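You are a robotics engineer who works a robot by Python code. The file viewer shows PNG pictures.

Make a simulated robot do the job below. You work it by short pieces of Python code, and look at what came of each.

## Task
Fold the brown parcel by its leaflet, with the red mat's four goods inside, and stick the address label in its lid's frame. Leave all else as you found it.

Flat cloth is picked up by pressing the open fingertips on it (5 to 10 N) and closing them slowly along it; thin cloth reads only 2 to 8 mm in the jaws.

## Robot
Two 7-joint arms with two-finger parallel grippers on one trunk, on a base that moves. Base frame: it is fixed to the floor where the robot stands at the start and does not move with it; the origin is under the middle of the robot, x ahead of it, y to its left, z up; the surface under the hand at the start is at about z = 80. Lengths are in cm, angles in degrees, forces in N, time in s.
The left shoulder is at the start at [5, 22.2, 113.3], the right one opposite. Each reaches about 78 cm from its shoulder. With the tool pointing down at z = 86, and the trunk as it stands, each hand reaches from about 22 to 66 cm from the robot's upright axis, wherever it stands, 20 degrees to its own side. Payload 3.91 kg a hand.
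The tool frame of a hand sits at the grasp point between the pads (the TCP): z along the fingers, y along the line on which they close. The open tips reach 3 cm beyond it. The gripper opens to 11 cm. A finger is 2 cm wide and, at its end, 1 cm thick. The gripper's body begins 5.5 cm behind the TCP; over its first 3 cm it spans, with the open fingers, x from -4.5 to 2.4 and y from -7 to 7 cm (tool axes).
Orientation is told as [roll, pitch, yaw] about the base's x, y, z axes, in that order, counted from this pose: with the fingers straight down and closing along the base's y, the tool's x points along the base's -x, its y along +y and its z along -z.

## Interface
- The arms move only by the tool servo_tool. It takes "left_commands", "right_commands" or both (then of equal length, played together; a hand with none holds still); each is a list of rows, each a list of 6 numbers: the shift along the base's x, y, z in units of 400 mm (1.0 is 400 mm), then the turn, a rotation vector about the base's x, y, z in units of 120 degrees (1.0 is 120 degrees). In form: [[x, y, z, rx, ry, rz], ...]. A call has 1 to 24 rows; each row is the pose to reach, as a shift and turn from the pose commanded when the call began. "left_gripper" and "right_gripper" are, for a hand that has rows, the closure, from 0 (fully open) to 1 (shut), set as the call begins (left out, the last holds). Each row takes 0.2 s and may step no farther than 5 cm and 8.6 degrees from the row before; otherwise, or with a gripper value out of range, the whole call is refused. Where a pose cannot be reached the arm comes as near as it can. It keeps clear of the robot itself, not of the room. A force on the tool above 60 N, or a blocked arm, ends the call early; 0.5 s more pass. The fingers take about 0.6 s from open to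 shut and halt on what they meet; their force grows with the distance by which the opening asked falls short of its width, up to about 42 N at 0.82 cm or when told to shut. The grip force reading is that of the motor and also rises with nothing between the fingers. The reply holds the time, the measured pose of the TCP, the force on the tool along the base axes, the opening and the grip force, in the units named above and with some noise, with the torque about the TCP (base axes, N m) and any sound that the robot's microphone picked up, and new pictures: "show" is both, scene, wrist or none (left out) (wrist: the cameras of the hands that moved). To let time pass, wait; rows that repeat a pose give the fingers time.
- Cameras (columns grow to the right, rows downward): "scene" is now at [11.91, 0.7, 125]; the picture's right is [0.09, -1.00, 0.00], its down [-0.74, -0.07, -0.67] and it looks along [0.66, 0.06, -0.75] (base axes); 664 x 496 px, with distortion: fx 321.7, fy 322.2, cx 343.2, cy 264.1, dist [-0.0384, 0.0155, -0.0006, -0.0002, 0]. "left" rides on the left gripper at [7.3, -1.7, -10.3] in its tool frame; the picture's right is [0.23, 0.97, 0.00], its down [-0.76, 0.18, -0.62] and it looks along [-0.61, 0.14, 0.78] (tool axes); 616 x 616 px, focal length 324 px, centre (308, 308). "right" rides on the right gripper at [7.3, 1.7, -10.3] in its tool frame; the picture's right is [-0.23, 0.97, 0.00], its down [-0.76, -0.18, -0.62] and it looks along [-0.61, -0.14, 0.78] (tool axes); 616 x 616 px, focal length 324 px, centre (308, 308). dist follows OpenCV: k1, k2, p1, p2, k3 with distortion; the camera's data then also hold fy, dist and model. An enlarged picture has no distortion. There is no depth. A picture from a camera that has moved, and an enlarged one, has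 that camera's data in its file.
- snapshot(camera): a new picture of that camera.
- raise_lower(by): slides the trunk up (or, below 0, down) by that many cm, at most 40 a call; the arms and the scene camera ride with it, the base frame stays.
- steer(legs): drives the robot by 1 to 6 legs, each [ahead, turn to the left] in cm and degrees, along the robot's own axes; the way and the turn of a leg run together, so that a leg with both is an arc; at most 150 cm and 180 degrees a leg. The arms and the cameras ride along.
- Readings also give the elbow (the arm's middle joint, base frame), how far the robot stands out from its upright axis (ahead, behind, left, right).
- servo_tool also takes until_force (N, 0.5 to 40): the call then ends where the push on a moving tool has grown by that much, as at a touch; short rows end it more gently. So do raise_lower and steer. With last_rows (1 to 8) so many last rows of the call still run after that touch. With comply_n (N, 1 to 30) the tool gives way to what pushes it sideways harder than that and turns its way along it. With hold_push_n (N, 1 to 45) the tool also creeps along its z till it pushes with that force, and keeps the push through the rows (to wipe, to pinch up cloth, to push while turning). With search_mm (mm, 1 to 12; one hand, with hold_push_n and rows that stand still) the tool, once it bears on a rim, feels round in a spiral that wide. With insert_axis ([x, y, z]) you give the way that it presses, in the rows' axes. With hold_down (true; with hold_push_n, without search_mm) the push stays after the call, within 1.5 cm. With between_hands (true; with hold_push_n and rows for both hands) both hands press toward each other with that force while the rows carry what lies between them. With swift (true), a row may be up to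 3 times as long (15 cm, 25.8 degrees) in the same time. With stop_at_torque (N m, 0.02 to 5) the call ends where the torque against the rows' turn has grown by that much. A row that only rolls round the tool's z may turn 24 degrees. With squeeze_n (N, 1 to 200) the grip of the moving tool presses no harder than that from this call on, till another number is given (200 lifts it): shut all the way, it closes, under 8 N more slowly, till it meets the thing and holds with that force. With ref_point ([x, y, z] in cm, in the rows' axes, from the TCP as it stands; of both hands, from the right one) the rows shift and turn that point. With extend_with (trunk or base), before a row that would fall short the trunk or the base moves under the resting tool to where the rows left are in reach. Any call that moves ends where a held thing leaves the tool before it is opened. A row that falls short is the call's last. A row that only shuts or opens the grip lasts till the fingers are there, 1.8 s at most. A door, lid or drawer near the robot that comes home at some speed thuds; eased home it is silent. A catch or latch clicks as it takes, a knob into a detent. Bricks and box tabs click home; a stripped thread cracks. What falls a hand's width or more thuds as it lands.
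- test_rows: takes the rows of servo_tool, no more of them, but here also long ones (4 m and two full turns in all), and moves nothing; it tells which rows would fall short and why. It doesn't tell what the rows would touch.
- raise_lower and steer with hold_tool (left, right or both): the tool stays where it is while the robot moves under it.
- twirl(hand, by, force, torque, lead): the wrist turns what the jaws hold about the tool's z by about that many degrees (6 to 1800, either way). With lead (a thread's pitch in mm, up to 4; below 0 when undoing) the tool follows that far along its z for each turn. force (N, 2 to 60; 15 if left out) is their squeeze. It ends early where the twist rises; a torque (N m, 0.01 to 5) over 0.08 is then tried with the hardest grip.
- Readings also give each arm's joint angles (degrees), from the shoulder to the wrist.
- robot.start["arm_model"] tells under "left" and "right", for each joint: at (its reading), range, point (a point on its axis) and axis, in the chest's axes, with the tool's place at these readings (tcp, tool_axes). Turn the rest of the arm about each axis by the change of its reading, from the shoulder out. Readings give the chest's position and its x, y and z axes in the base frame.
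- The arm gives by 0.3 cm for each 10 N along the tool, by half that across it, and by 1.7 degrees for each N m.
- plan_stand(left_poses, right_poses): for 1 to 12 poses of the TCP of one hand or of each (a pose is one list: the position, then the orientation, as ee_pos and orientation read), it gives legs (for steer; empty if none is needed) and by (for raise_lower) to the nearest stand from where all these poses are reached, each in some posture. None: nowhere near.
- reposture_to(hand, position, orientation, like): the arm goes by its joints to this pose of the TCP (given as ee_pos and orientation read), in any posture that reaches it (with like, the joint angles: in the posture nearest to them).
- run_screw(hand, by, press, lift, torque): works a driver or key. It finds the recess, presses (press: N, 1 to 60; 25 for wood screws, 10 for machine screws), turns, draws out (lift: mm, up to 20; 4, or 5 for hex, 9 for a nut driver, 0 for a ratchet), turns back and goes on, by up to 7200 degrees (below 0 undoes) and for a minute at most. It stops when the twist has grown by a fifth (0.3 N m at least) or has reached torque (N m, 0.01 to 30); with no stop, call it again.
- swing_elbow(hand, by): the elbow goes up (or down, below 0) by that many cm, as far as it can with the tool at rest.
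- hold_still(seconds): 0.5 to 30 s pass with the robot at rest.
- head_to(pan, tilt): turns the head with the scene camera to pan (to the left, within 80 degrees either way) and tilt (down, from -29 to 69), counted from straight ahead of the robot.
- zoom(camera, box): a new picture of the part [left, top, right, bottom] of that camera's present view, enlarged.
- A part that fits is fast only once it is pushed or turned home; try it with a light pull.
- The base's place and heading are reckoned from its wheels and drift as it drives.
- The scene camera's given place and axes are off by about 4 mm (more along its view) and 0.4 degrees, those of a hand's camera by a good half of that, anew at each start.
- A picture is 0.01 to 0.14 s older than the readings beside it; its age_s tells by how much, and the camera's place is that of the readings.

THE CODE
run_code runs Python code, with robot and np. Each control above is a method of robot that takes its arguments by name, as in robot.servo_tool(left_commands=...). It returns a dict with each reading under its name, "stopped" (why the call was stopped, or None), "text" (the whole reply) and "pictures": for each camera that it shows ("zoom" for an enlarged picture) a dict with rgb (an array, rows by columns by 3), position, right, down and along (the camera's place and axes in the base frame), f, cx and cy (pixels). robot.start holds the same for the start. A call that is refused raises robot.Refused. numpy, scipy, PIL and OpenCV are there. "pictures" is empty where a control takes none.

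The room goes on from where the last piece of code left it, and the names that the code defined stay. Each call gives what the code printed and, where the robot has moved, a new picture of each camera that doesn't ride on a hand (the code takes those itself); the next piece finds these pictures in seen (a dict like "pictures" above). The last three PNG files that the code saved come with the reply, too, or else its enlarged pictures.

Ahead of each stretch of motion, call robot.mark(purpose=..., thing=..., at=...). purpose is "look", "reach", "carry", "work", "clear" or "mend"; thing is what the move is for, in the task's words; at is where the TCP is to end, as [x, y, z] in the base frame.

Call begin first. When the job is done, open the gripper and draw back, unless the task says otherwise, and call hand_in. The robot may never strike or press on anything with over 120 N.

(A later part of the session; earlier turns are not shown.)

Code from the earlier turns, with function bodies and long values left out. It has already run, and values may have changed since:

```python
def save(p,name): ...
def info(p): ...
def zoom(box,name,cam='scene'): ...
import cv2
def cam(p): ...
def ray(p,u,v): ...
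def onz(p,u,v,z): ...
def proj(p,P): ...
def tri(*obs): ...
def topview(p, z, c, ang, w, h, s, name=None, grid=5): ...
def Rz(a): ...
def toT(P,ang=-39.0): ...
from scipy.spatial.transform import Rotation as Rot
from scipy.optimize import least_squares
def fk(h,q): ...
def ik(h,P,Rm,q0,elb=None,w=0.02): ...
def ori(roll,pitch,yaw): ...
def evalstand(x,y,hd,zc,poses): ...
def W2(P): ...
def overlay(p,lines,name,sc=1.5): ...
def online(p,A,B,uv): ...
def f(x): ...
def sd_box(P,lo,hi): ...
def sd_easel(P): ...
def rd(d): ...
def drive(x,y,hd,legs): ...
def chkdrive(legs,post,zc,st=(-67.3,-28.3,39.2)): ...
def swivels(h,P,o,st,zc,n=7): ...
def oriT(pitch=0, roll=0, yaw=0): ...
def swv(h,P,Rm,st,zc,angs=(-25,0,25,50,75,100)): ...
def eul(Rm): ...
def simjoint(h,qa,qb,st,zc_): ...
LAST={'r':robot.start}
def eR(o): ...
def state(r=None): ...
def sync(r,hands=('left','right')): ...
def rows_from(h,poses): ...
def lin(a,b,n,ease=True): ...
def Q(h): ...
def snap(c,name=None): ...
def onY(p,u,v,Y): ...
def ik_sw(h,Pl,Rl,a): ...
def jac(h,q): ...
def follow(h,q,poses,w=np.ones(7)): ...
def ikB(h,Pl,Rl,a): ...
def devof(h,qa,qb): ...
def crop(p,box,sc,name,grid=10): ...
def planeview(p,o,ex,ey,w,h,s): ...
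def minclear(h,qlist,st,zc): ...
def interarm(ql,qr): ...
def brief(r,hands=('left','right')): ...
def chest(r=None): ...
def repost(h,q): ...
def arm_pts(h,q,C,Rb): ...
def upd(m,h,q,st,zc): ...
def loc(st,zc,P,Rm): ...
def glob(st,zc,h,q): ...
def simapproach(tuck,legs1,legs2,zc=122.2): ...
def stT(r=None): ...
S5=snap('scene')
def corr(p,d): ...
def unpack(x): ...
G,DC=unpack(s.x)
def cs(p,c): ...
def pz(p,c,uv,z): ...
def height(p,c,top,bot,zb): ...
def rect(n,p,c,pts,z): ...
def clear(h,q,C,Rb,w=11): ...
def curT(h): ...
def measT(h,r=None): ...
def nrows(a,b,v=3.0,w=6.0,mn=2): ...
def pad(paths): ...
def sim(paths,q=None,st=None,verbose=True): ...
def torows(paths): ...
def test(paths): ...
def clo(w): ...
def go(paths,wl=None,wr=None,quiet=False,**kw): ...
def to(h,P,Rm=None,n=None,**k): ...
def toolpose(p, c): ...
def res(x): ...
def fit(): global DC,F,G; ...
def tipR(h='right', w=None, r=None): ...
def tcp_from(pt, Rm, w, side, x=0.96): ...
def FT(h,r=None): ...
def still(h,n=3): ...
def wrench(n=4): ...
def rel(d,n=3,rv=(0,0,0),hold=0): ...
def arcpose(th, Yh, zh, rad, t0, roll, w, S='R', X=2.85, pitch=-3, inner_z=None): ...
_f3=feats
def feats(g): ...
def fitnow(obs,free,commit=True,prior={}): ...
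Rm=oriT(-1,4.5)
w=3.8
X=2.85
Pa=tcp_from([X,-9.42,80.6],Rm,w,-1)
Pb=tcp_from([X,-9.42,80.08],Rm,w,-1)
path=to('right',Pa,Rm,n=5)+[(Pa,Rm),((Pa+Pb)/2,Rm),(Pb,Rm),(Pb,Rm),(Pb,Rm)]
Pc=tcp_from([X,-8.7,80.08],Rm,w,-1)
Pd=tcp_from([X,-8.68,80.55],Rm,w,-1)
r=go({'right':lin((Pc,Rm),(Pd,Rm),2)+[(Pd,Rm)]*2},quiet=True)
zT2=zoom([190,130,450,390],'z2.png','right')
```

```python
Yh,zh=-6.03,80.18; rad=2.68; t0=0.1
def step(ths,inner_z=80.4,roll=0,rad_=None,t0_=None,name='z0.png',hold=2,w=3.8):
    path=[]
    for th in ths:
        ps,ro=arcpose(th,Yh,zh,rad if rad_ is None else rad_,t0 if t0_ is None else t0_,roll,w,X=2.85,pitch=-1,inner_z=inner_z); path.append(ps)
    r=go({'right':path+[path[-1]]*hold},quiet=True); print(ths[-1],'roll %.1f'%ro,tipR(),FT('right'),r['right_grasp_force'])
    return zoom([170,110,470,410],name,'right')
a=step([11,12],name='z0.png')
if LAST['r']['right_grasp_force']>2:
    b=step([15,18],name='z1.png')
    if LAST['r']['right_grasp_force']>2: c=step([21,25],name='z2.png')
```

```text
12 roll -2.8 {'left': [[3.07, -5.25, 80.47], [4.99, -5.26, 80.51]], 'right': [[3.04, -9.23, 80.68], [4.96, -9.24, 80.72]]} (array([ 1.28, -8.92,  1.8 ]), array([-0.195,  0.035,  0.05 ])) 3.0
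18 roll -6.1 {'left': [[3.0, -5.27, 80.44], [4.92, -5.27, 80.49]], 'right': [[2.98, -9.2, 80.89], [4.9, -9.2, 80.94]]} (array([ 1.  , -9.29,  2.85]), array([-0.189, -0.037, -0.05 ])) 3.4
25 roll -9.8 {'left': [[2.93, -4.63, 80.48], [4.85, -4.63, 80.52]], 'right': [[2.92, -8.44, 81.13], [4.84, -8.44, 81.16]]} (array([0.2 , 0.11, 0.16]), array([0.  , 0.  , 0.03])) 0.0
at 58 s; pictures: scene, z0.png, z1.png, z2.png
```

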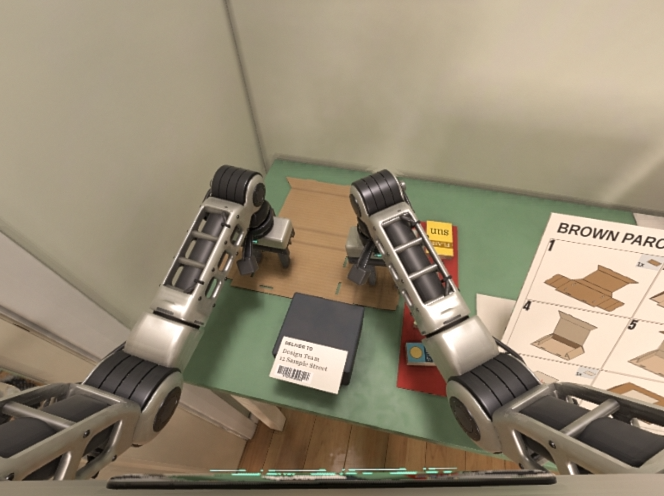

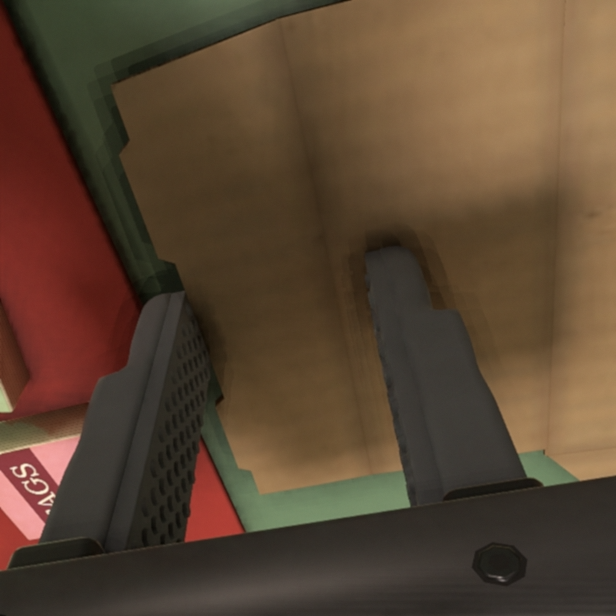

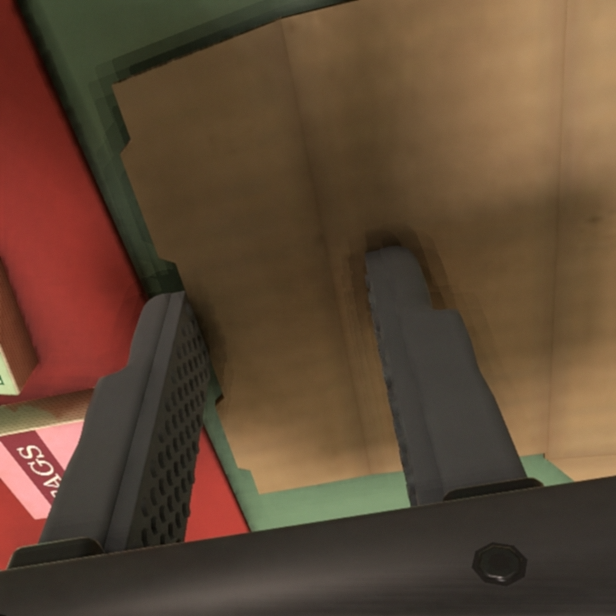

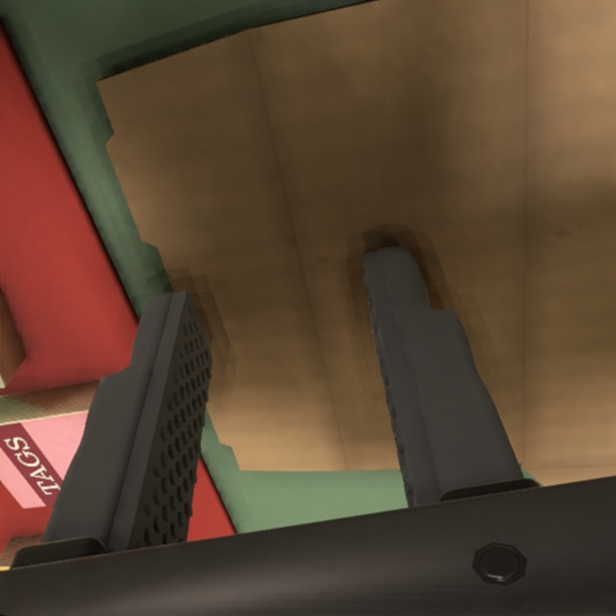

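```python
robot.mark(purpose='mend',thing='brown parcel, right flap',at=list(W2([3.6,-7.6,83.2])))
Rm=oriT(-1,4.5); w=3.8; X=2.85
Pa=tcp_from([X,-9.42,80.6],Rm,w,-1); Pb=tcp_from([X,-9.42,80.05],Rm,w,-1); Pc=tcp_from([X,-8.68,80.05],Rm,w,-1)
path=to('right',Pa,Rm,n=4)+[(Pa,Rm),((Pa+Pb)/2,Rm),(Pb,Rm),(Pb,Rm)]+lin((Pb,Rm),(Pc,Rm),3)+[(Pc,Rm)]*2
r=go({'right':path},quiet=True); print(tipR(),FT('right'),r['right_grasp_force'])
Yh,zh=-1.3,80.18; rad=7.38; t0=0.13
robot.mark(purpose='work',thing='brown parcel: raise the right flap',at=list(W2([3.6,-4,89])))
def step(ths,roll=4.5,name='z0.png',hold=2,w=3.8):
    path=[arcpose(th,Yh,zh,rad,t0,roll,w,X=2.85,pitch=-1)[0] for th in ths]
    r=go({'right':path+[path[-1]]*hold},quiet=True); t=np.array(tipR()['right'][0]); f=FT('right')[0]
    al=np.arctan2(t[2]-zh+0.1,Yh-t[1]); print(ths[-1],t,'ang %.1f rad %.2f'%(np.degrees(al),np.hypot(t[2]-zh+0.1,Yh-t[1])),FT('right'),'N %.1f T %.2f'%(-f[1]*np.cos(al)+f[2]*np.sin(al),-(f[1]*np.sin(al)+f[2]*np.cos(al))),r['right_grasp_force'])
    return zoom([150,60,560,470],name,'right')
a=step([3,7,11,15],name='z0.png')
if LAST['r']['right_grasp_force']>1.5:
    b=step([18,21,24],name='z1.png')
    if LAST['r']['right_grasp_force']>1.5: c=step([27,30,33],name='z2.png')
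```

```text
{'left': [[2.85, -5.24, 80.41], [4.77, -5.25, 80.44]], 'right': [[2.82, -9.19, 80.15], [4.74, -9.2, 80.18]]} (array([-0.59, -8.97,  1.18]), array([-0.288,  0.037,  0.01 ])) 3.1
15 [ 2.94 -9.03 81.88] ang 13.1 rad 7.94 (array([-0.09, -8.41,  0.09]), array([-0.308, -0.017,  0.04 ])) N 8.2 T 1.82 4.3
24 [ 2.99 -8.6  83.12] ang 22.6 rad 7.91 (array([ 0.43, -9.12,  1.2 ]), array([-0.297,  0.017,  0.   ])) N 8.9 T 2.40 4.7
33 [ 2.91 -8.14 84.18] ang 30.9 rad 7.97 (array([-0.91, -9.15,  3.46]), array([-0.331, -0.036, -0.01 ])) N 9.6 T 1.74 4.0
at 65 s; pictures: scene, z0.png, z1.png, z2.png
```

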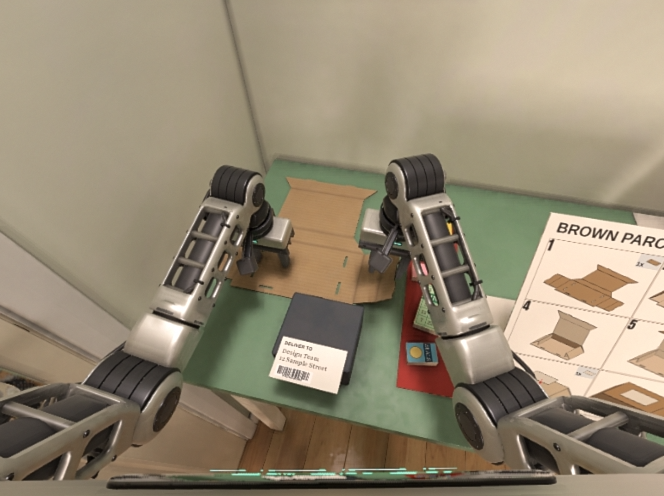

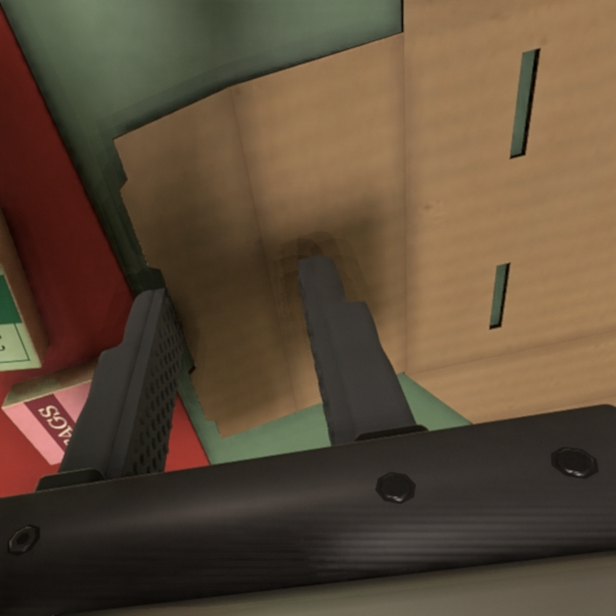

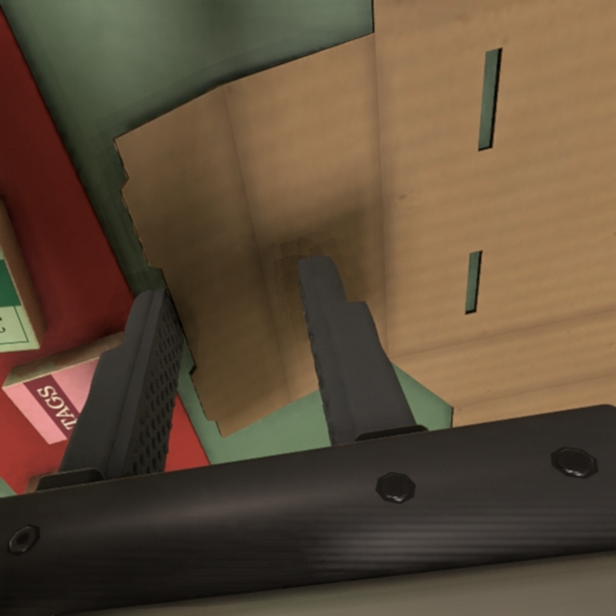

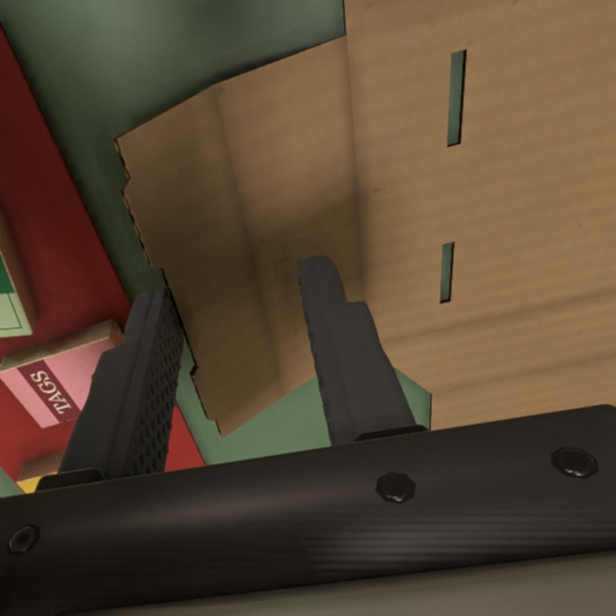

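```python
ths=np.linspace(37,76,10); rads=np.linspace(7.42,7.68,10)
path=[arcpose(th,Yh,zh,rd_,t0,4.5,3.8,X=2.85,pitch=-1)[0] for th,rd_ in zip(ths,rads)]
q,m,ia=sim({'right':path}); ok=test({'right':path})
if ok and m['reasel']>1.5:
    r=go({'right':path+[path[-1]]*2}); t=np.array(tipR()['right'][0]); f=FT('right')[0]
    al=np.arctan2(t[2]-zh+0.1,Yh-t[1]); print(t,'ang %.1f rad %.2f'%(np.degrees(al),np.hypot(t[2]-zh+0.1,Yh-t[1])),FT('right'),'N %.1f T %.2f'%(-f[1]*np.cos(al)+f[2]*np.sin(al),-(f[1]*np.sin(al)+f[2]*np.cos(al))),FT('left'))
    zoom([150,60,560,470],'z0.png','right')
```

```text
sim {'reasel': 3.1} inter 3.7 err 0.0 {'right': ([29.0, -8.0, -24.0, 89.0, 9.0, -115.0, 42.0], [-17.0, -20.0, 98.0])}
every row is in reach
right T [ 3.9  -1.58 90.85] o [4.5, -1.2, -39.1] F [ 0.2 -1.4 -1.6] w 3.81 g 0.9 q [28.0, -9.0, -23.0, 90.0, 7.0, -115.0, 41.0] elb [-17. -20.  97.]
stopped None t 67.1 []
[ 3.   -3.29 87.72] ang 75.4 rad 7.89 (array([-0.4 , -0.86, -0.63]), array([-0.034,  0.011, -0.02 ])) N -0.4 T 0.99 (array([-3.87,  2.38, 20.29]), array([0.131, 0.235, 0.03 ]))
at 67 s; pictures: scene, z0.png
```

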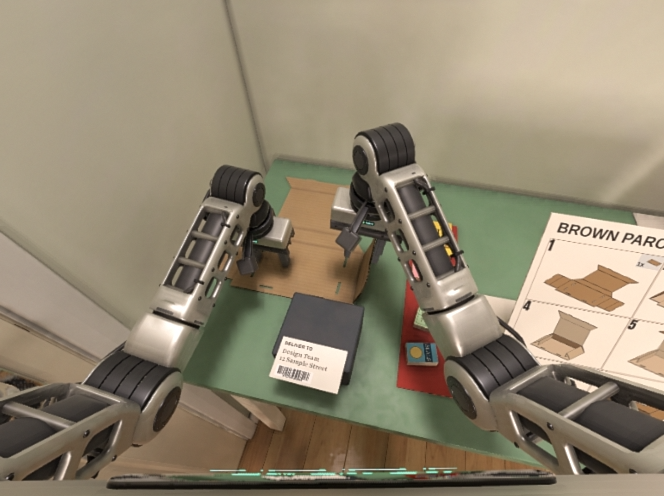

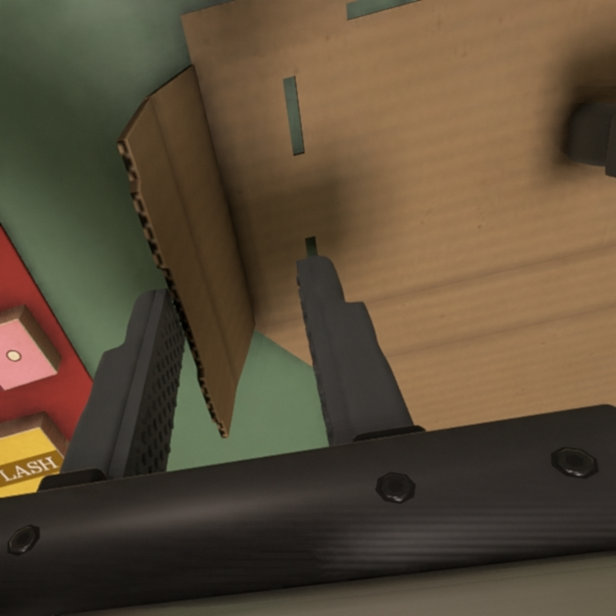

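```python
zz=zoom([150,60,560,470],'z0.png','right')
fitnow([('r',zz,dict(tipnR=(125,141),tipfR=(229,436),ecnR=(152,97),nearR=(194,66),farR=(256,330),frontR=(183,15),s4oR=(283,78),s4iR=(295,76),s3oR=(293,155),s3iR=(304,154),s2oR=(305,238),s2iR=(315,237)))],['x0','y0','yaw','tR1','tR2'])
Yh=G['y0']-G['W']+0.03; print('Yh',Yh)
Rm=oriT(-1,2)
Pa=tcp_from([2.85,-3.4,85.9],Rm,3.8,-1)
robot.mark(purpose='reach',thing='brown parcel, right end panel',at=list(W2([3.8,-3.2,88.9])))
r=go({'right':to('right',Pa,Rm,n=3)},quiet=True); print(tipR(),FT('right'))
zoom([150,60,560,470],'z1.png','right')
Pb=np.array([3.8,-3.2,88.87]); Rm=oriT(-1,0)
r=go({'right':to('right',Pb,Rm,n=3)+[(Pb,Rm)]*3},wr=0,squeeze_n=30); print(tipR(),FT('right'))
zz=zoom([150,60,560,470],'z2.png','right')
```

```text
{'x0': (9.95, 0.03), 'y0': (10.84, 0.02), 'yaw': (-0.23, 0.13), 'tR1': (72.72, 0.41), 'tR2': (6.21, 0.99)} rms 1.61
Yh -1.1491750665001697
{'left': [[2.98, 0.52, 86.01], [4.9, 0.51, 86.05]], 'right': [[2.97, -3.39, 85.87], [4.89, -3.4, 85.92]]} (array([ 0.3 , -2.59,  1.2 ]), array([-0.045, -0.024, -0.01 ]))
right T [ 3.92 -3.17 88.89] o [0.5, -1.0, -39.2] F [0.5 0.5 1.1] w 0.16 g 42.2 q [28.0, -7.0, -24.0, 88.0, 6.0, -115.0, 40.0] elb [-17. -20.  97.]
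stopped None t 69.7 []
{'left': [[3.01, -3.01, 85.9], [4.93, -3.02, 85.94]], 'right': [[3.01, -3.27, 85.9], [4.93, -3.28, 85.94]]} (array([0.3 , 0.12, 0.26]), array([ 0.184,  0.265, -0.14 ]))
at 70 s; pictures: scene, z0.png, z1.png, z2.png
```

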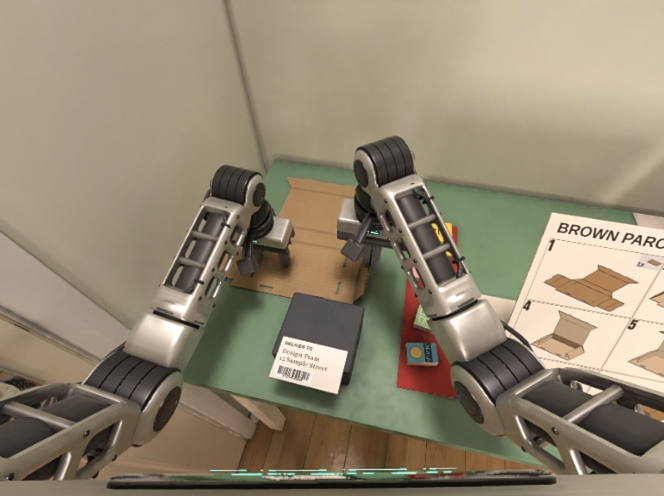

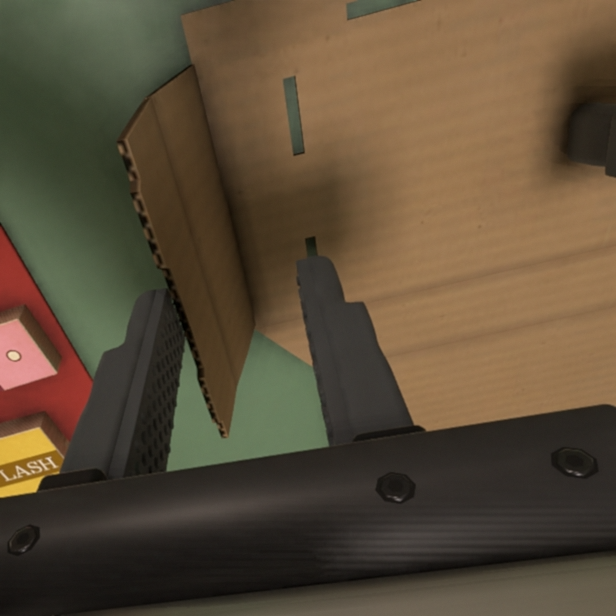

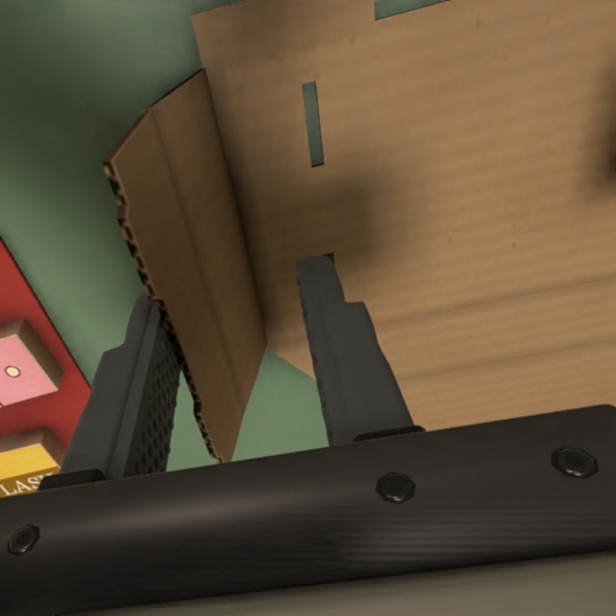

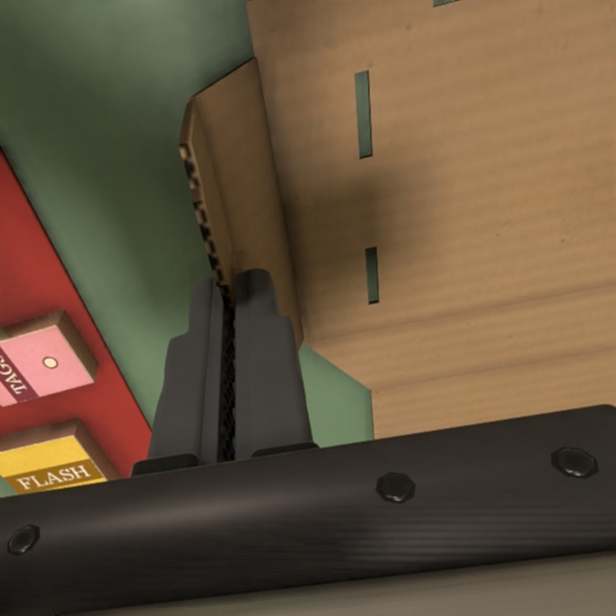

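```python
fitnow([('r',zz,dict(tipnR=(188,145),ecnR=(198,98),nearR=(256,57),farR=(303,345),s4oR=(355,72),s4iR=(368,70),s3oR=(359,158),s3iR=(372,157),s2oR=(366,248),s2iR=(377,247),s1oR=(369,303),s1iR=(379,303),lidR=(372,390)))],['x0','y0','yaw','tR1','tR2'])
Yh=G['y0']-G['W']; zh=80.2; a_=G['a']
P,Rm=measT('right'); print('cmd',curT('right')[0],'meas',P)
phi0=np.degrees(np.arccos((Yh-P[1]-0.02)/a_)); print('phi0',phi0,'fit',G['tR1'])
phi0=(phi0+G['tR1'])/2
def ridge(phi,sg=-1): return np.array([0,Yh+sg*a_*np.cos(np.radians(phi)),zh+a_*np.sin(np.radians(phi))])
Pc,Rc=curT('right'); off=Pc-ridge(phi0); print('off',off.round(2))
path=[]
for t in np.linspace(0,1,13)[1:]:
    phi=phi0+(8-phi0)*t; ro=-24*t; Rx=Rot.from_euler('x',ro,degrees=True).as_matrix(); path.append((ridge(phi)+Rx@off,Rx@Rc))
q,m,ia=sim({'right':path}); ok=test({'right':path}); print(path[-1][0])
robot.mark(purpose='work',thing='brown parcel: fold the right end panel (leaflet step 2)',at=list(W2(path[-1][0])))
if ok and ia>0.5:
    r=go({'right':path+[path[-1]]*2}); print(tipR(),FT('right'),FT('left'))
    zz=zoom([150,60,560,470],'z2.png','right')
```

```text
{'x0': (9.88, 0.02), 'y0': (10.85, 0.02), 'yaw': (-0.11, 0.12), 'tR1': (67.33, 0.4), 'tR2': (19.62, 0.9)} rms 1.71
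cmd [ 3.8  -3.2  88.87] meas [ 3.91855279 -3.17054318 88.89      ]
phi0 65.17506379641377 fit 67.33361974905878
off [ 3.8  -0.13  4.35]
sim {'reasel': -1.8, 'rblock': 4.4} inter 2.3 err 0.0 {'right': ([45.0, 1.0, -58.0, 68.0, 25.0, -115.0, 61.0], [-10.0, -22.0, 102.0])}
every row is in reach
[ 3.8        -4.18906099 84.88636321]
right T [ 3.85 -4.2  85.  ] o [-23.9, -1.0, -38.9] F [-1.7  1.7  2.3] w 0.17 g 26.2 q [43.0, -0.0, -55.0, 68.0, 22.0, -116.0, 60.0] elb [-10. -21. 101.]
stopped None t 72.6 []
{'left': [[2.94, -5.28, 82.21], [4.86, -5.28, 82.25]], 'right': [[2.94, -5.53, 82.32], [4.86, -5.53, 82.36]]} (array([-1.92,  2.11,  2.98]), array([ 0.151,  0.02 , -0.01 ])) (array([-2.69,  1.98, 19.73]), array([0.136, 0.213, 0.06 ]))
at 73 s; pictures: scene, z2.png
```

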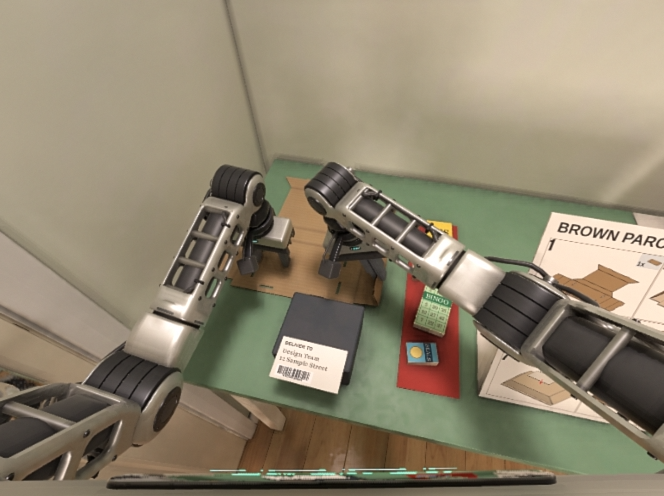

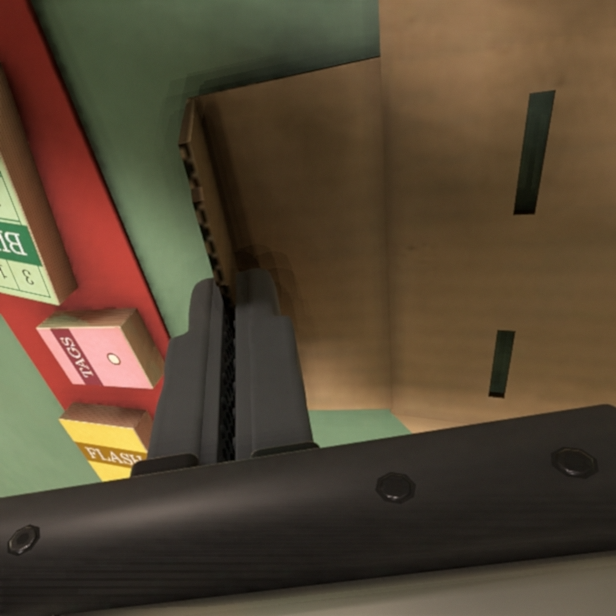

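```python
S6=snap('scene')
def shift(a,b,box):
    A=cv2.cvtColor(np.asarray(a['rgb']).astype('uint8'),cv2.COLOR_RGB2GRAY)[box[1]:box[3],box[0]:box[2]].astype('float32'); B=cv2.cvtColor(np.asarray(b['rgb']).astype('uint8'),cv2.COLOR_RGB2GRAY)[box[1]:box[3],box[0]:box[2]].astype('float32')
    return np.round(cv2.phaseCorrelate(A,B,cv2.createHanningWindow(A.shape[::-1],cv2.CV_32F))[0],2)
print('easel',shift(S5,S6,(545,210,660,275)),'label',shift(S5,S6,(270,330,360,400)),'table far',shift(S5,S6,(480,150,560,215)))
fitnow([('r',zz,dict(tipnR=(188,145),ecnR=(199,99),nearR=(380,58),farR=(392,410),s4oR=(529,93),s4iR=(555,90),s3oR=(513,215),s3iR=(536,214),s2oR=(497,331),s2iR=(515,330),s1oR=(488,398),s1iR=(504,398)))],['x0','y0','yaw','tR1','tR2'])
zoom([440,230,640,420],'z0.png'); print(LAST['r']['text'])
```

```text
easel [-0.84 -0.89] label [-0.   -1.05] table far [-0.59  0.03]
{'x0': (9.98, 0.02), 'y0': (10.92, 0.01), 'yaw': (-0.03, 0.1), 'tR1': (8.36, 0.81), 'tR2': (100.66, 0.57)} rms 1.56
t: 72.6
left_ee_pos: [83.45, -9.53, 83.34]
left_orientation: [0.2, -8.4, -38.7]
left_wrist_force: [-1.3, 3.3, 19.7]
left_mean force: [-0.85, 3.23, 19.73]
left_still pressing with: 20
left_moment: [0.24, 0.08, 0.06]
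left_gripper_width: 4.96
left_grasp_force: 0.2
left_joint angles: [25.1, 2.9, -18.7, 82.9, 9.9, -97.6, 6.1]
left_elbow: [61.31, 11.76, 96.14]
right_ee_pos: [70.35, -25.69, 85.0]
right_orientation: [-23.9, -1.0, -38.9]
right_wrist_force: [-0.3, 2.4, 2.3]
right_mean force: [-0.16, 2.85, 2.98]
right_moment: [0.13, -0.08, -0.01]
right_gripper_width: 0.17
right_grasp_force: 26.2
right_joint angles: [43.3, -0.4, -55.3, 67.7, 21.5, -115.7, 59.5]
right_elbow: [48.52, -29.98, 101.48]
right joints allow a turn about the tool's z of: [110.0, -250.0]
trunk travel left (down, up): [-46.6, 1.7]
robot x, y, heading: [33.93, -0.65, -26.2]
stands out: [52.6, 29.3, 29.3, 29.3]
chest position: [33.41, -0.33, 122.31]
chest axes: [[0.8977, -0.4406, 0.0022], [0.4406, 0.8977, 0.0001], [-0.002, 0.0009, 1.0]]
head pan, tilt: [0.0, 55.1]
at 73 s; pictures: z0.png
```

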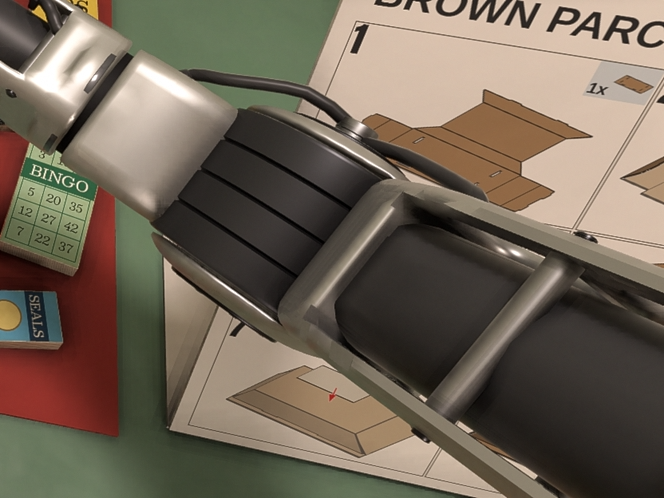

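```python
Rm=oriT(-12,0); Pa=tcp_from([3.0,-6.1,83.6],Rm,4.2,-1)
path=[curT('right')]+to('right',Pa,Rm,n=6)
q,m,ia=sim({'right':path}); print([round(clear('right',x,np.array([*stT()[0][:2],stT()[1]]),Rz(stT()[0][2]))['easel'],1) for x in follow('right',Q('right'),[loc(*stT(),*p) for p in path])])
if test({'right':path}):
    r=go({'right':path+[path[-1]]},wr=4.2,squeeze_n=200); print(tipR(),FT('right'),FT('left'))
    zz=zoom([150,60,560,470],'z2.png','right')
```

```text
sim {'reasel': -1.5, 'rblock': 4.4} inter 2.2 err 0.0 {'right': ([34.0, 13.0, -51.0, 95.0, 24.0, -101.0, 64.0], [-13.0, -29.0, 99.0])}
[np.float64(-1.3), np.float64(-1.5), np.float64(-1.5), np.float64(-1.3), np.float64(-1.0), np.float64(-0.7), np.float64(-0.5)]
every row is in reach
right T [ 3.32 -4.   86.84] o [0.1, -12.1, -38.8] F [ 0.7 -0.2  0.4] w 4.18 g 0.2 q [32.0, 12.0, -49.0, 96.0, 22.0, -102.0, 62.0] elb [-13. -29.  98.]
stopped None t 75.4 []
{'left': [[2.99, -1.86, 83.74], [4.87, -1.85, 84.14]], 'right': [[3.01, -6.14, 83.73], [4.89, -6.13, 84.13]]} (array([ 0.69, -0.21,  0.4 ]), array([ 0.006, -0.008,  0.   ])) (array([-3.76,  2.1 , 20.2 ]), array([0.138, 0.227, 0.03 ]))
at 75 s; pictures: scene, z2.png
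```

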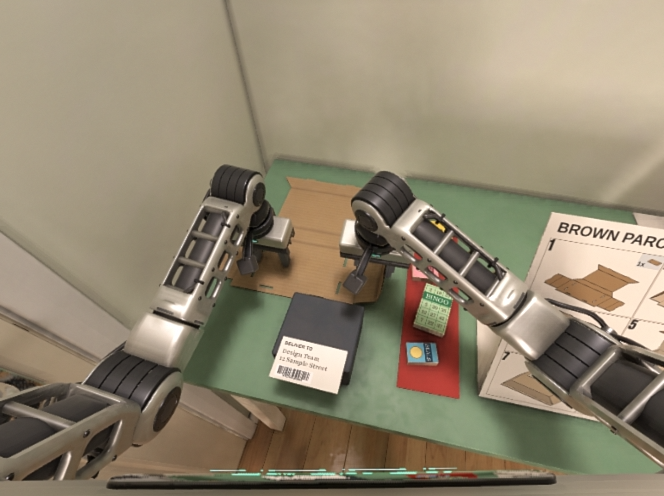

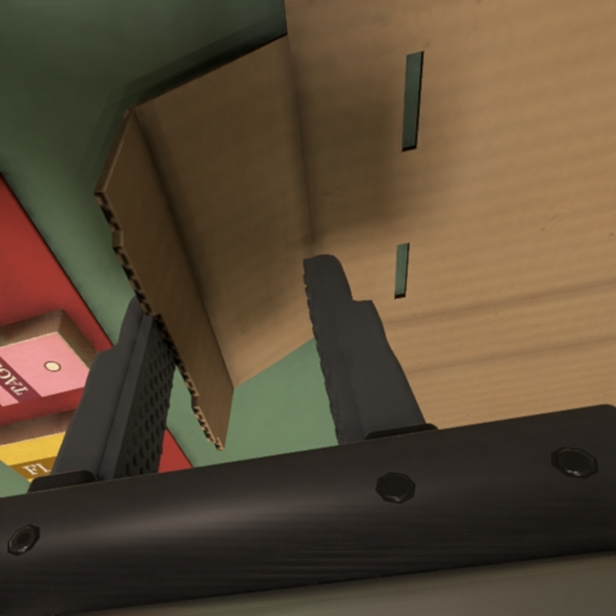

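```python
fitnow([('r',zz,dict(tipnR=(103,195),ecnR=(135,108),nearR=(288,36),ecfR=(235,388),tipfR=(224,449),s4oR=(406,54),s4iR=(424,51),s3oR=(402,151),s3iR=(416,150),s2oR=(398,245),s2iR=(409,243),s1oR=(394,298),s1iR=(406,297)))],['x0','y0','yaw','tR1','tR2'])
def swivel_table(h,angs=(40,30,20,10,0,-10)):
    st,zc=stT(); P,Rm=loc(st,zc,*curT(h))
    for a in angs:
        q=ikB(h,P,Rm,a)
        if q is not None: print(a,q.round(0),glob(st,zc,h,q)[2].round(1),{k:v for k,v in rd(clear(h,q,np.array([st[0],st[1],zc]),Rz(st[2]))).items() if v<6})
swivel_table('right')
```

```text
{'x0': (9.89, 0.02), 'y0': (10.79, 0.02), 'yaw': (-0.16, 0.1), 'tR1': (30.6, 0.4), 'tR2': (48.39, 0.67)} rms 1.01
40 [  36.   14.  -54.   95.   26. -100.   66.] [-12.  -29.8  99.3] {'easel': -0.9}
30 [  30.    9.  -46.   95.   18. -103.   59.] [-14.5 -28.1  97.5] {'easel': 0.5}
20 [  25.    4.  -38.   95.   10. -105.   52.] [-16.9 -25.9  96.1] {'easel': 2.3}
10 [  21.   -2.  -31.   95.    1. -106.   44.] [-19.4 -23.5  95.3] {'easel': 4.2}
0 [  18.   -8.  -25.   95.   -8. -105.   36.] [-21.7 -20.8  95. ] {}
-10 [  15.  -15.  -18.   95.  -16. -104.   29.] [-23.8 -18.   95.3] {}
at 75 s; pictures: none, as the robot has not moved
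```

```python
r=robot.swing_elbow(hand='right',by=-3.3); LAST['r']=r; brief(r,('right',))
def matpt(side,rel,r_,k=0.15,sg=-1,Yh_=None):
    # point on the end panel's outer face, r_ from its crease
    a=np.radians(side); b=np.radians(side+rel)
    u=G['a']*np.cos(a)+r_*np.cos(b)+k*np.sin(b); z=G['a']*np.sin(a)+r_*np.sin(b)-k*np.cos(b)
    return np.array([(Yh if Yh_ is None else Yh_)+sg*u,zh+z])
Yh=G['y0']-G['W']; print(Yh)
seq=[(32,56),(36,66),(39,76),(39,88),(37,100),(34,112),(31,124),(27,136)]
Rm=oriT(-12,0)
path=[(tcp_from([3.0,-6.1,84.4],Rm,4.2,-1),Rm),(tcp_from([3.0,-5.95,85.0],Rm,4.2,-1),Rm)]
for s_,t_ in seq:
    y,z=matpt(s_,t_,2.35); print(s_,t_,round(y,2),round(z,2)); path.append((tcp_from([3.0,y,z],Rm,4.2,-1),Rm))
q,m,ia=sim({'right':path}); ok=test({'right':path})
```

```text
right T [ 3.28 -4.14 86.73] o [0.1, -12.0, -38.7] F [ 0.3 -0.2 -0.3] w 4.2 g 0.0 q [22.0, -1.0, -32.0, 96.0, 3.0, -106.0, 44.0] elb [-19. -24.  95.]
stopped None t 76.4 []
-1.228903771412396
32 56 -5.46 85.04
36 66 -4.7 85.3
39 76 -4.04 85.36
39 88 -3.6 85.13
37 100 -3.38 84.75
34 112 -3.27 84.28
31 124 -3.2 83.76
27 136 -3.23 83.17
sim {'reasel': 3.5} inter 2.8 err 0.0 {'right': ([24.0, -5.0, -34.0, 90.0, 1.0, -104.0, 47.0], [-19.0, -22.0, 96.0])}
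every row is in reach
at 76 s; pictures: scene
```

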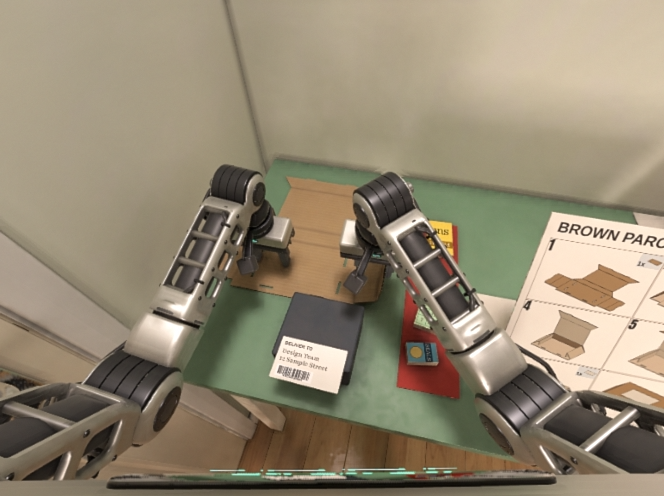

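```python
r=go({'right':path[:6]+[path[5]]*2},quiet=True); print(tipR(),FT('right'))
zz=zoom([150,60,560,470],'z0.png','right')
```

```text
{'left': [[3.08, 0.74, 85.18], [4.96, 0.75, 85.59]], 'right': [[3.1, -3.62, 85.21], [4.98, -3.61, 85.61]]} (array([ 0.43, -2.1 ,  3.02]), array([-0.098,  0.01 ,  0.06 ]))
at 78 s; pictures: scene, z0.png
```

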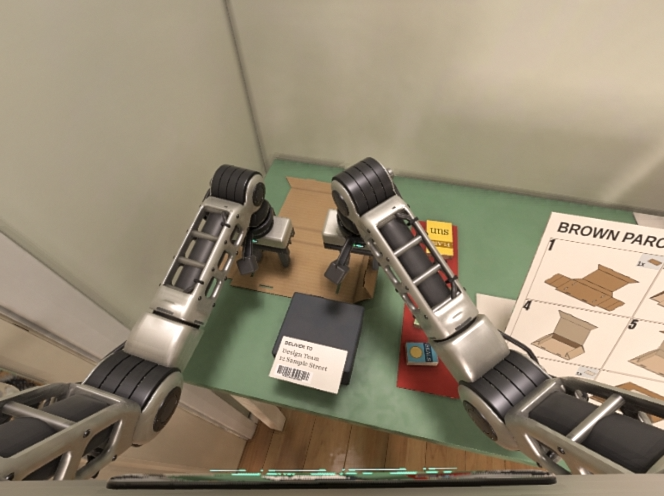

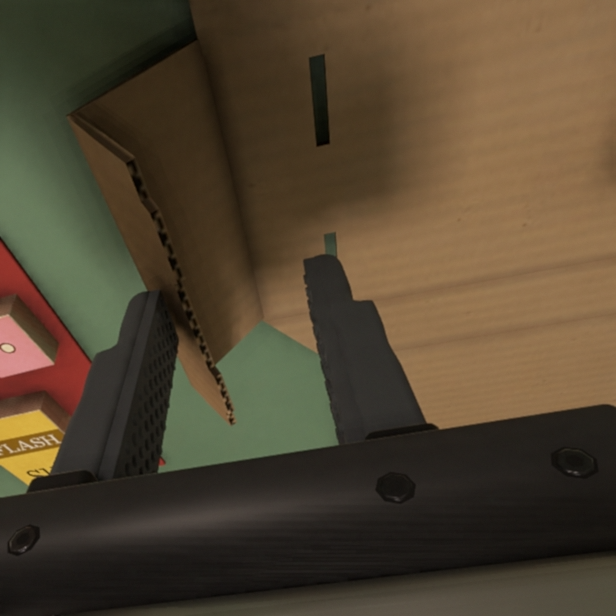

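```python
fitnow([('r',zz,dict(tipnR=(134,160),tipnRO=(127,163),ecnR=(76,114),nearR=(198,41),farR=(262,320),s4oR=(309,57),s4iR=(324,55),s3oR=(316,146),s3iR=(330,145),s2oR=(324,234),s2iR=(336,233),tipfRO=(230,426)))],['x0','y0','yaw','tR1','tR2'])
print(matpt(G['tR1'],G['tR2'],2.35))
seq=[(37,100),(34,112),(31,124),(27,136),(23,148)]
path=[(tcp_from([3.0,*matpt(s_,t_,2.35)],Rm,4.2,-1),Rm) for s_,t_ in seq]
r=go({'right':path+[path[-1]]*2},quiet=True); print(tipR(),FT('right'))
zz=zoom([150,60,560,470],'z0.png','right')
```

```text
{'x0': (9.9, 0.02), 'y0': (10.89, 0.02), 'yaw': (-0.39, 0.12), 'tR1': (45.68, 0.38), 'tR2': (77.01, 0.67)} rms 1.15
[-3.38127488 85.63261819]
{'left': [[3.09, 0.96, 82.74], [4.97, 0.97, 83.14]], 'right': [[3.11, -3.41, 82.77], [4.98, -3.4, 83.17]]} (array([-0.59, -2.99,  4.55]), array([-0.177,  0.011, -0.01 ]))
at 80 s; pictures: scene, z0.png
```

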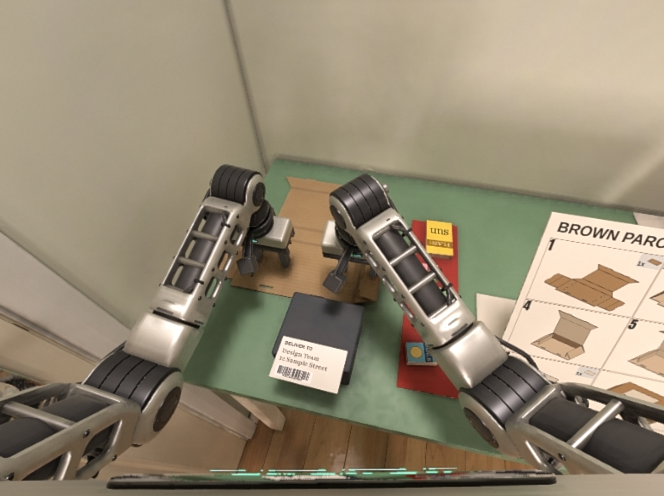

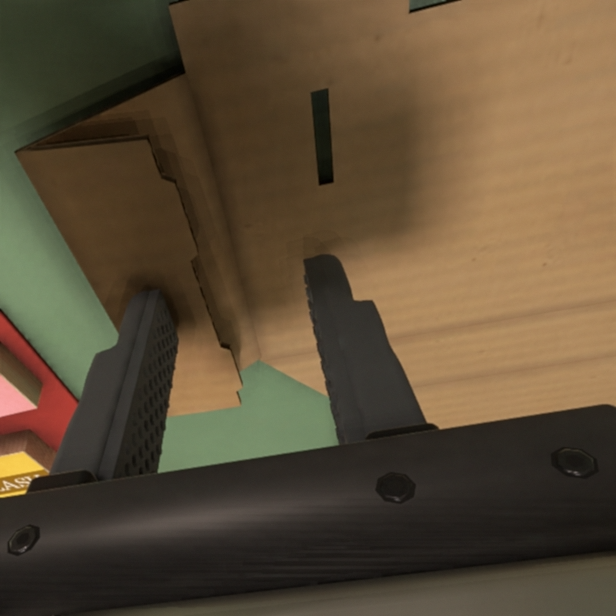

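```python
G['tR1']=28;G['tR2']=145
fitnow([('r',zz,dict(tipnRO=(147,140),rnRO=(16,151),nearR=(185,73),frontR=(170,3),farR=(259,361),s4oR=(311,91),s4iR=(328,89),s3oR=(319,185),s3iR=(334,183),tipfRO=(240,406),tr4RO=(162,177),tr3RO=(192,260),tr2RO=(222,347)))],['x0','y0','yaw','tR1','tR2'])
print(matpt(G['tR1'],G['tR2'],2.0),matpt(G['tR1'],G['tR2'],0))
```

```text
{'x0': (9.97, 0.02), 'y0': (10.67, 0.02), 'yaw': (-0.67, 0.12), 'tR1': (30.19, 0.38), 'tR2': (144.57, 0.43)} rms 1.33
[-3.32718269 82.90353358] [-5.31882297 82.72086174]
at 80 s; pictures: none, as the robot has not moved
```

```python
seq=[(24,153),(18,160),(12,167)]
path=[(tcp_from([3.0,*matpt(s_,t_,2.15)],Rm,4.2,-1),Rm) for s_,t_ in seq]
r=go({'right':path+[path[-1]]*2},quiet=True); print(tipR(),FT('right'))
zz=zoom([150,60,560,470],'z0.png','right')
```

```text
{'left': [[3.09, 0.58, 81.61], [4.97, 0.59, 82.01]], 'right': [[3.1, -3.78, 81.64], [4.98, -3.77, 82.04]]} (array([-0.42, -2.28,  3.95]), array([-0.12 ,  0.006, -0.01 ]))
at 81 s; pictures: scene, z0.png
```

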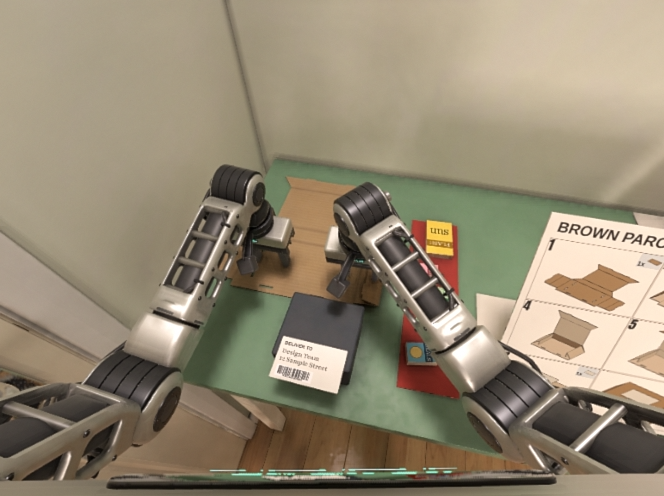

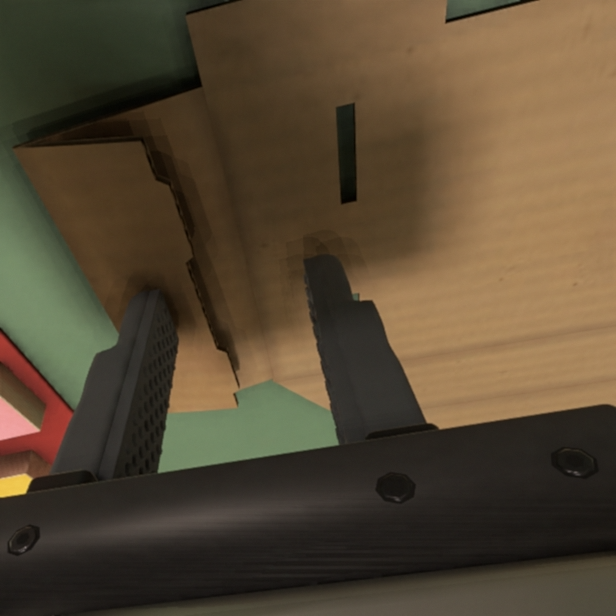

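```python
fitnow([('r',zz,dict(tipnRO=(142,142),rnRO=(15,147),nearR=(202,87),frontR=(187,13),farR=(272,381),s4oR=(336,105),s4iR=(355,103),s3oR=(341,203),s3iR=(357,201),tipfRO=(237,407),tr4RO=(157,179),tr3RO=(188,263),tr2RO=(218,349)))],['x0','y0','yaw','tR1','tR2'])
pts=[(-3.85,81.15),(-3.85,81.05),(-3.85,81.05),(-3.6,82.0),(-3.3,83.2),(-3.3,84.4),(-3.5,85.6),(-3.3,86.8),(-2.5,87.5)]
path=[(tcp_from([3.0,y,z],Rm,4.2,-1),Rm) for y,z in pts]
q,m,ia=sim({'right':path})
r=go({'right':path[:3]},quiet=True); print(tipR(),FT('right')); zoom([150,60,560,470],'z1.png','right')
robot.mark(purpose='clear',thing='brown parcel, right end panel',at=list(W2(path[-1][0])))
r=go({'right':path[3:]}); 
zz=zoom([150,60,560,470],'z0.png','right')
```

```text
{'x0': (9.9, 0.02), 'y0': (10.83, 0.02), 'yaw': (-0.56, 0.12), 'tR1': (11.59, 0.52), 'tR2': (159.88, 0.38)} rms 1.3
sim {'reasel': 3.5, 'rblock': 3.5} inter 2.6 err 0.0 {'right': ([27.0, -7.0, -33.0, 93.0, 1.0, -111.0, 47.0], [-17.0, -20.0, 97.0])}
{'left': [[3.13, 0.32, 81.25], [5.01, 0.33, 81.65]], 'right': [[3.15, -4.05, 81.28], [5.03, -4.04, 81.68]]} (array([-0.33, -3.09,  2.8 ]), array([-0.144,  0.051,  0.   ]))
right T [ 3.26 -0.41 90.79] o [0.1, -12.0, -38.8] F [ 0.1 -0.  -0.7] w 4.2 g 0.1 q [27.0, -7.0, -33.0, 93.0, 1.0, -111.0, 46.0] elb [-17. -20.  97.]
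stopped None t 83.2 []
at 83 s; pictures: scene, z1.png, z0.png
```

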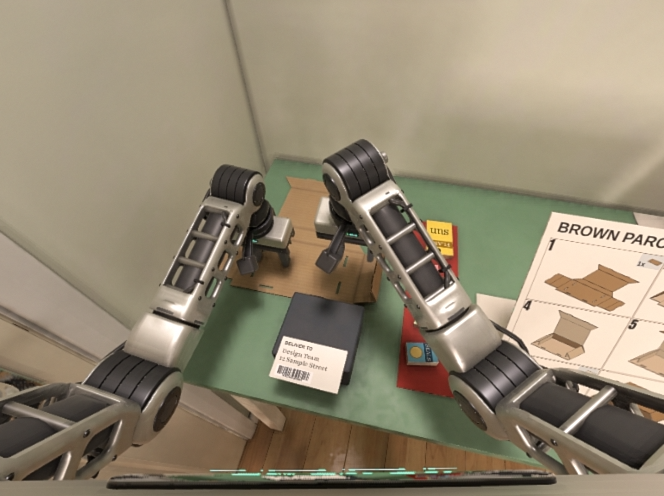

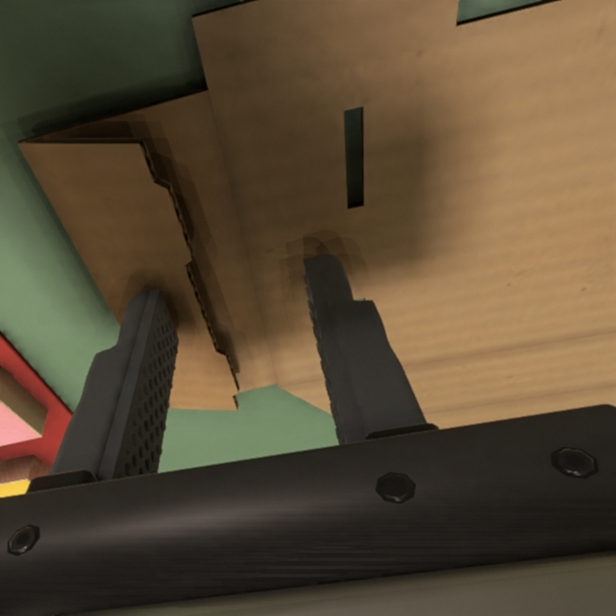

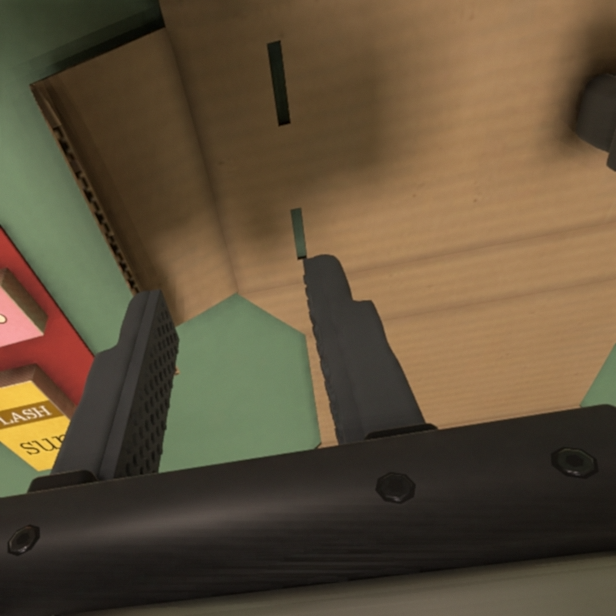

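```python
G['tR1']=25;G['tR2']=85
z2=zoom([160,70,340,250],'z1.png','right'); z3=zoom([310,235,410,310],'z2.png')
fitnow([('r',zz,dict(tipnR=(58,122),rnRO=(30,84),ecnR=(40,84),nearR=(164,26),farR=(237,292),s4oR=(267,43),s4iR=(281,41),s3oR=(278,126),s3iR=(290,124),s2oR=(291,209),s2iR=(301,208),lidR=(305,335)))],['x0','y0','yaw','tR1','tR2'])
```

```text
{'x0': (9.92, 0.03), 'y0': (10.77, 0.02), 'yaw': (-0.78, 0.12), 'tR1': (31.49, 0.76), 'tR2': (78.89, 1.07)} rms 1.54
at 83 s; pictures: z1.png, z2.png
```

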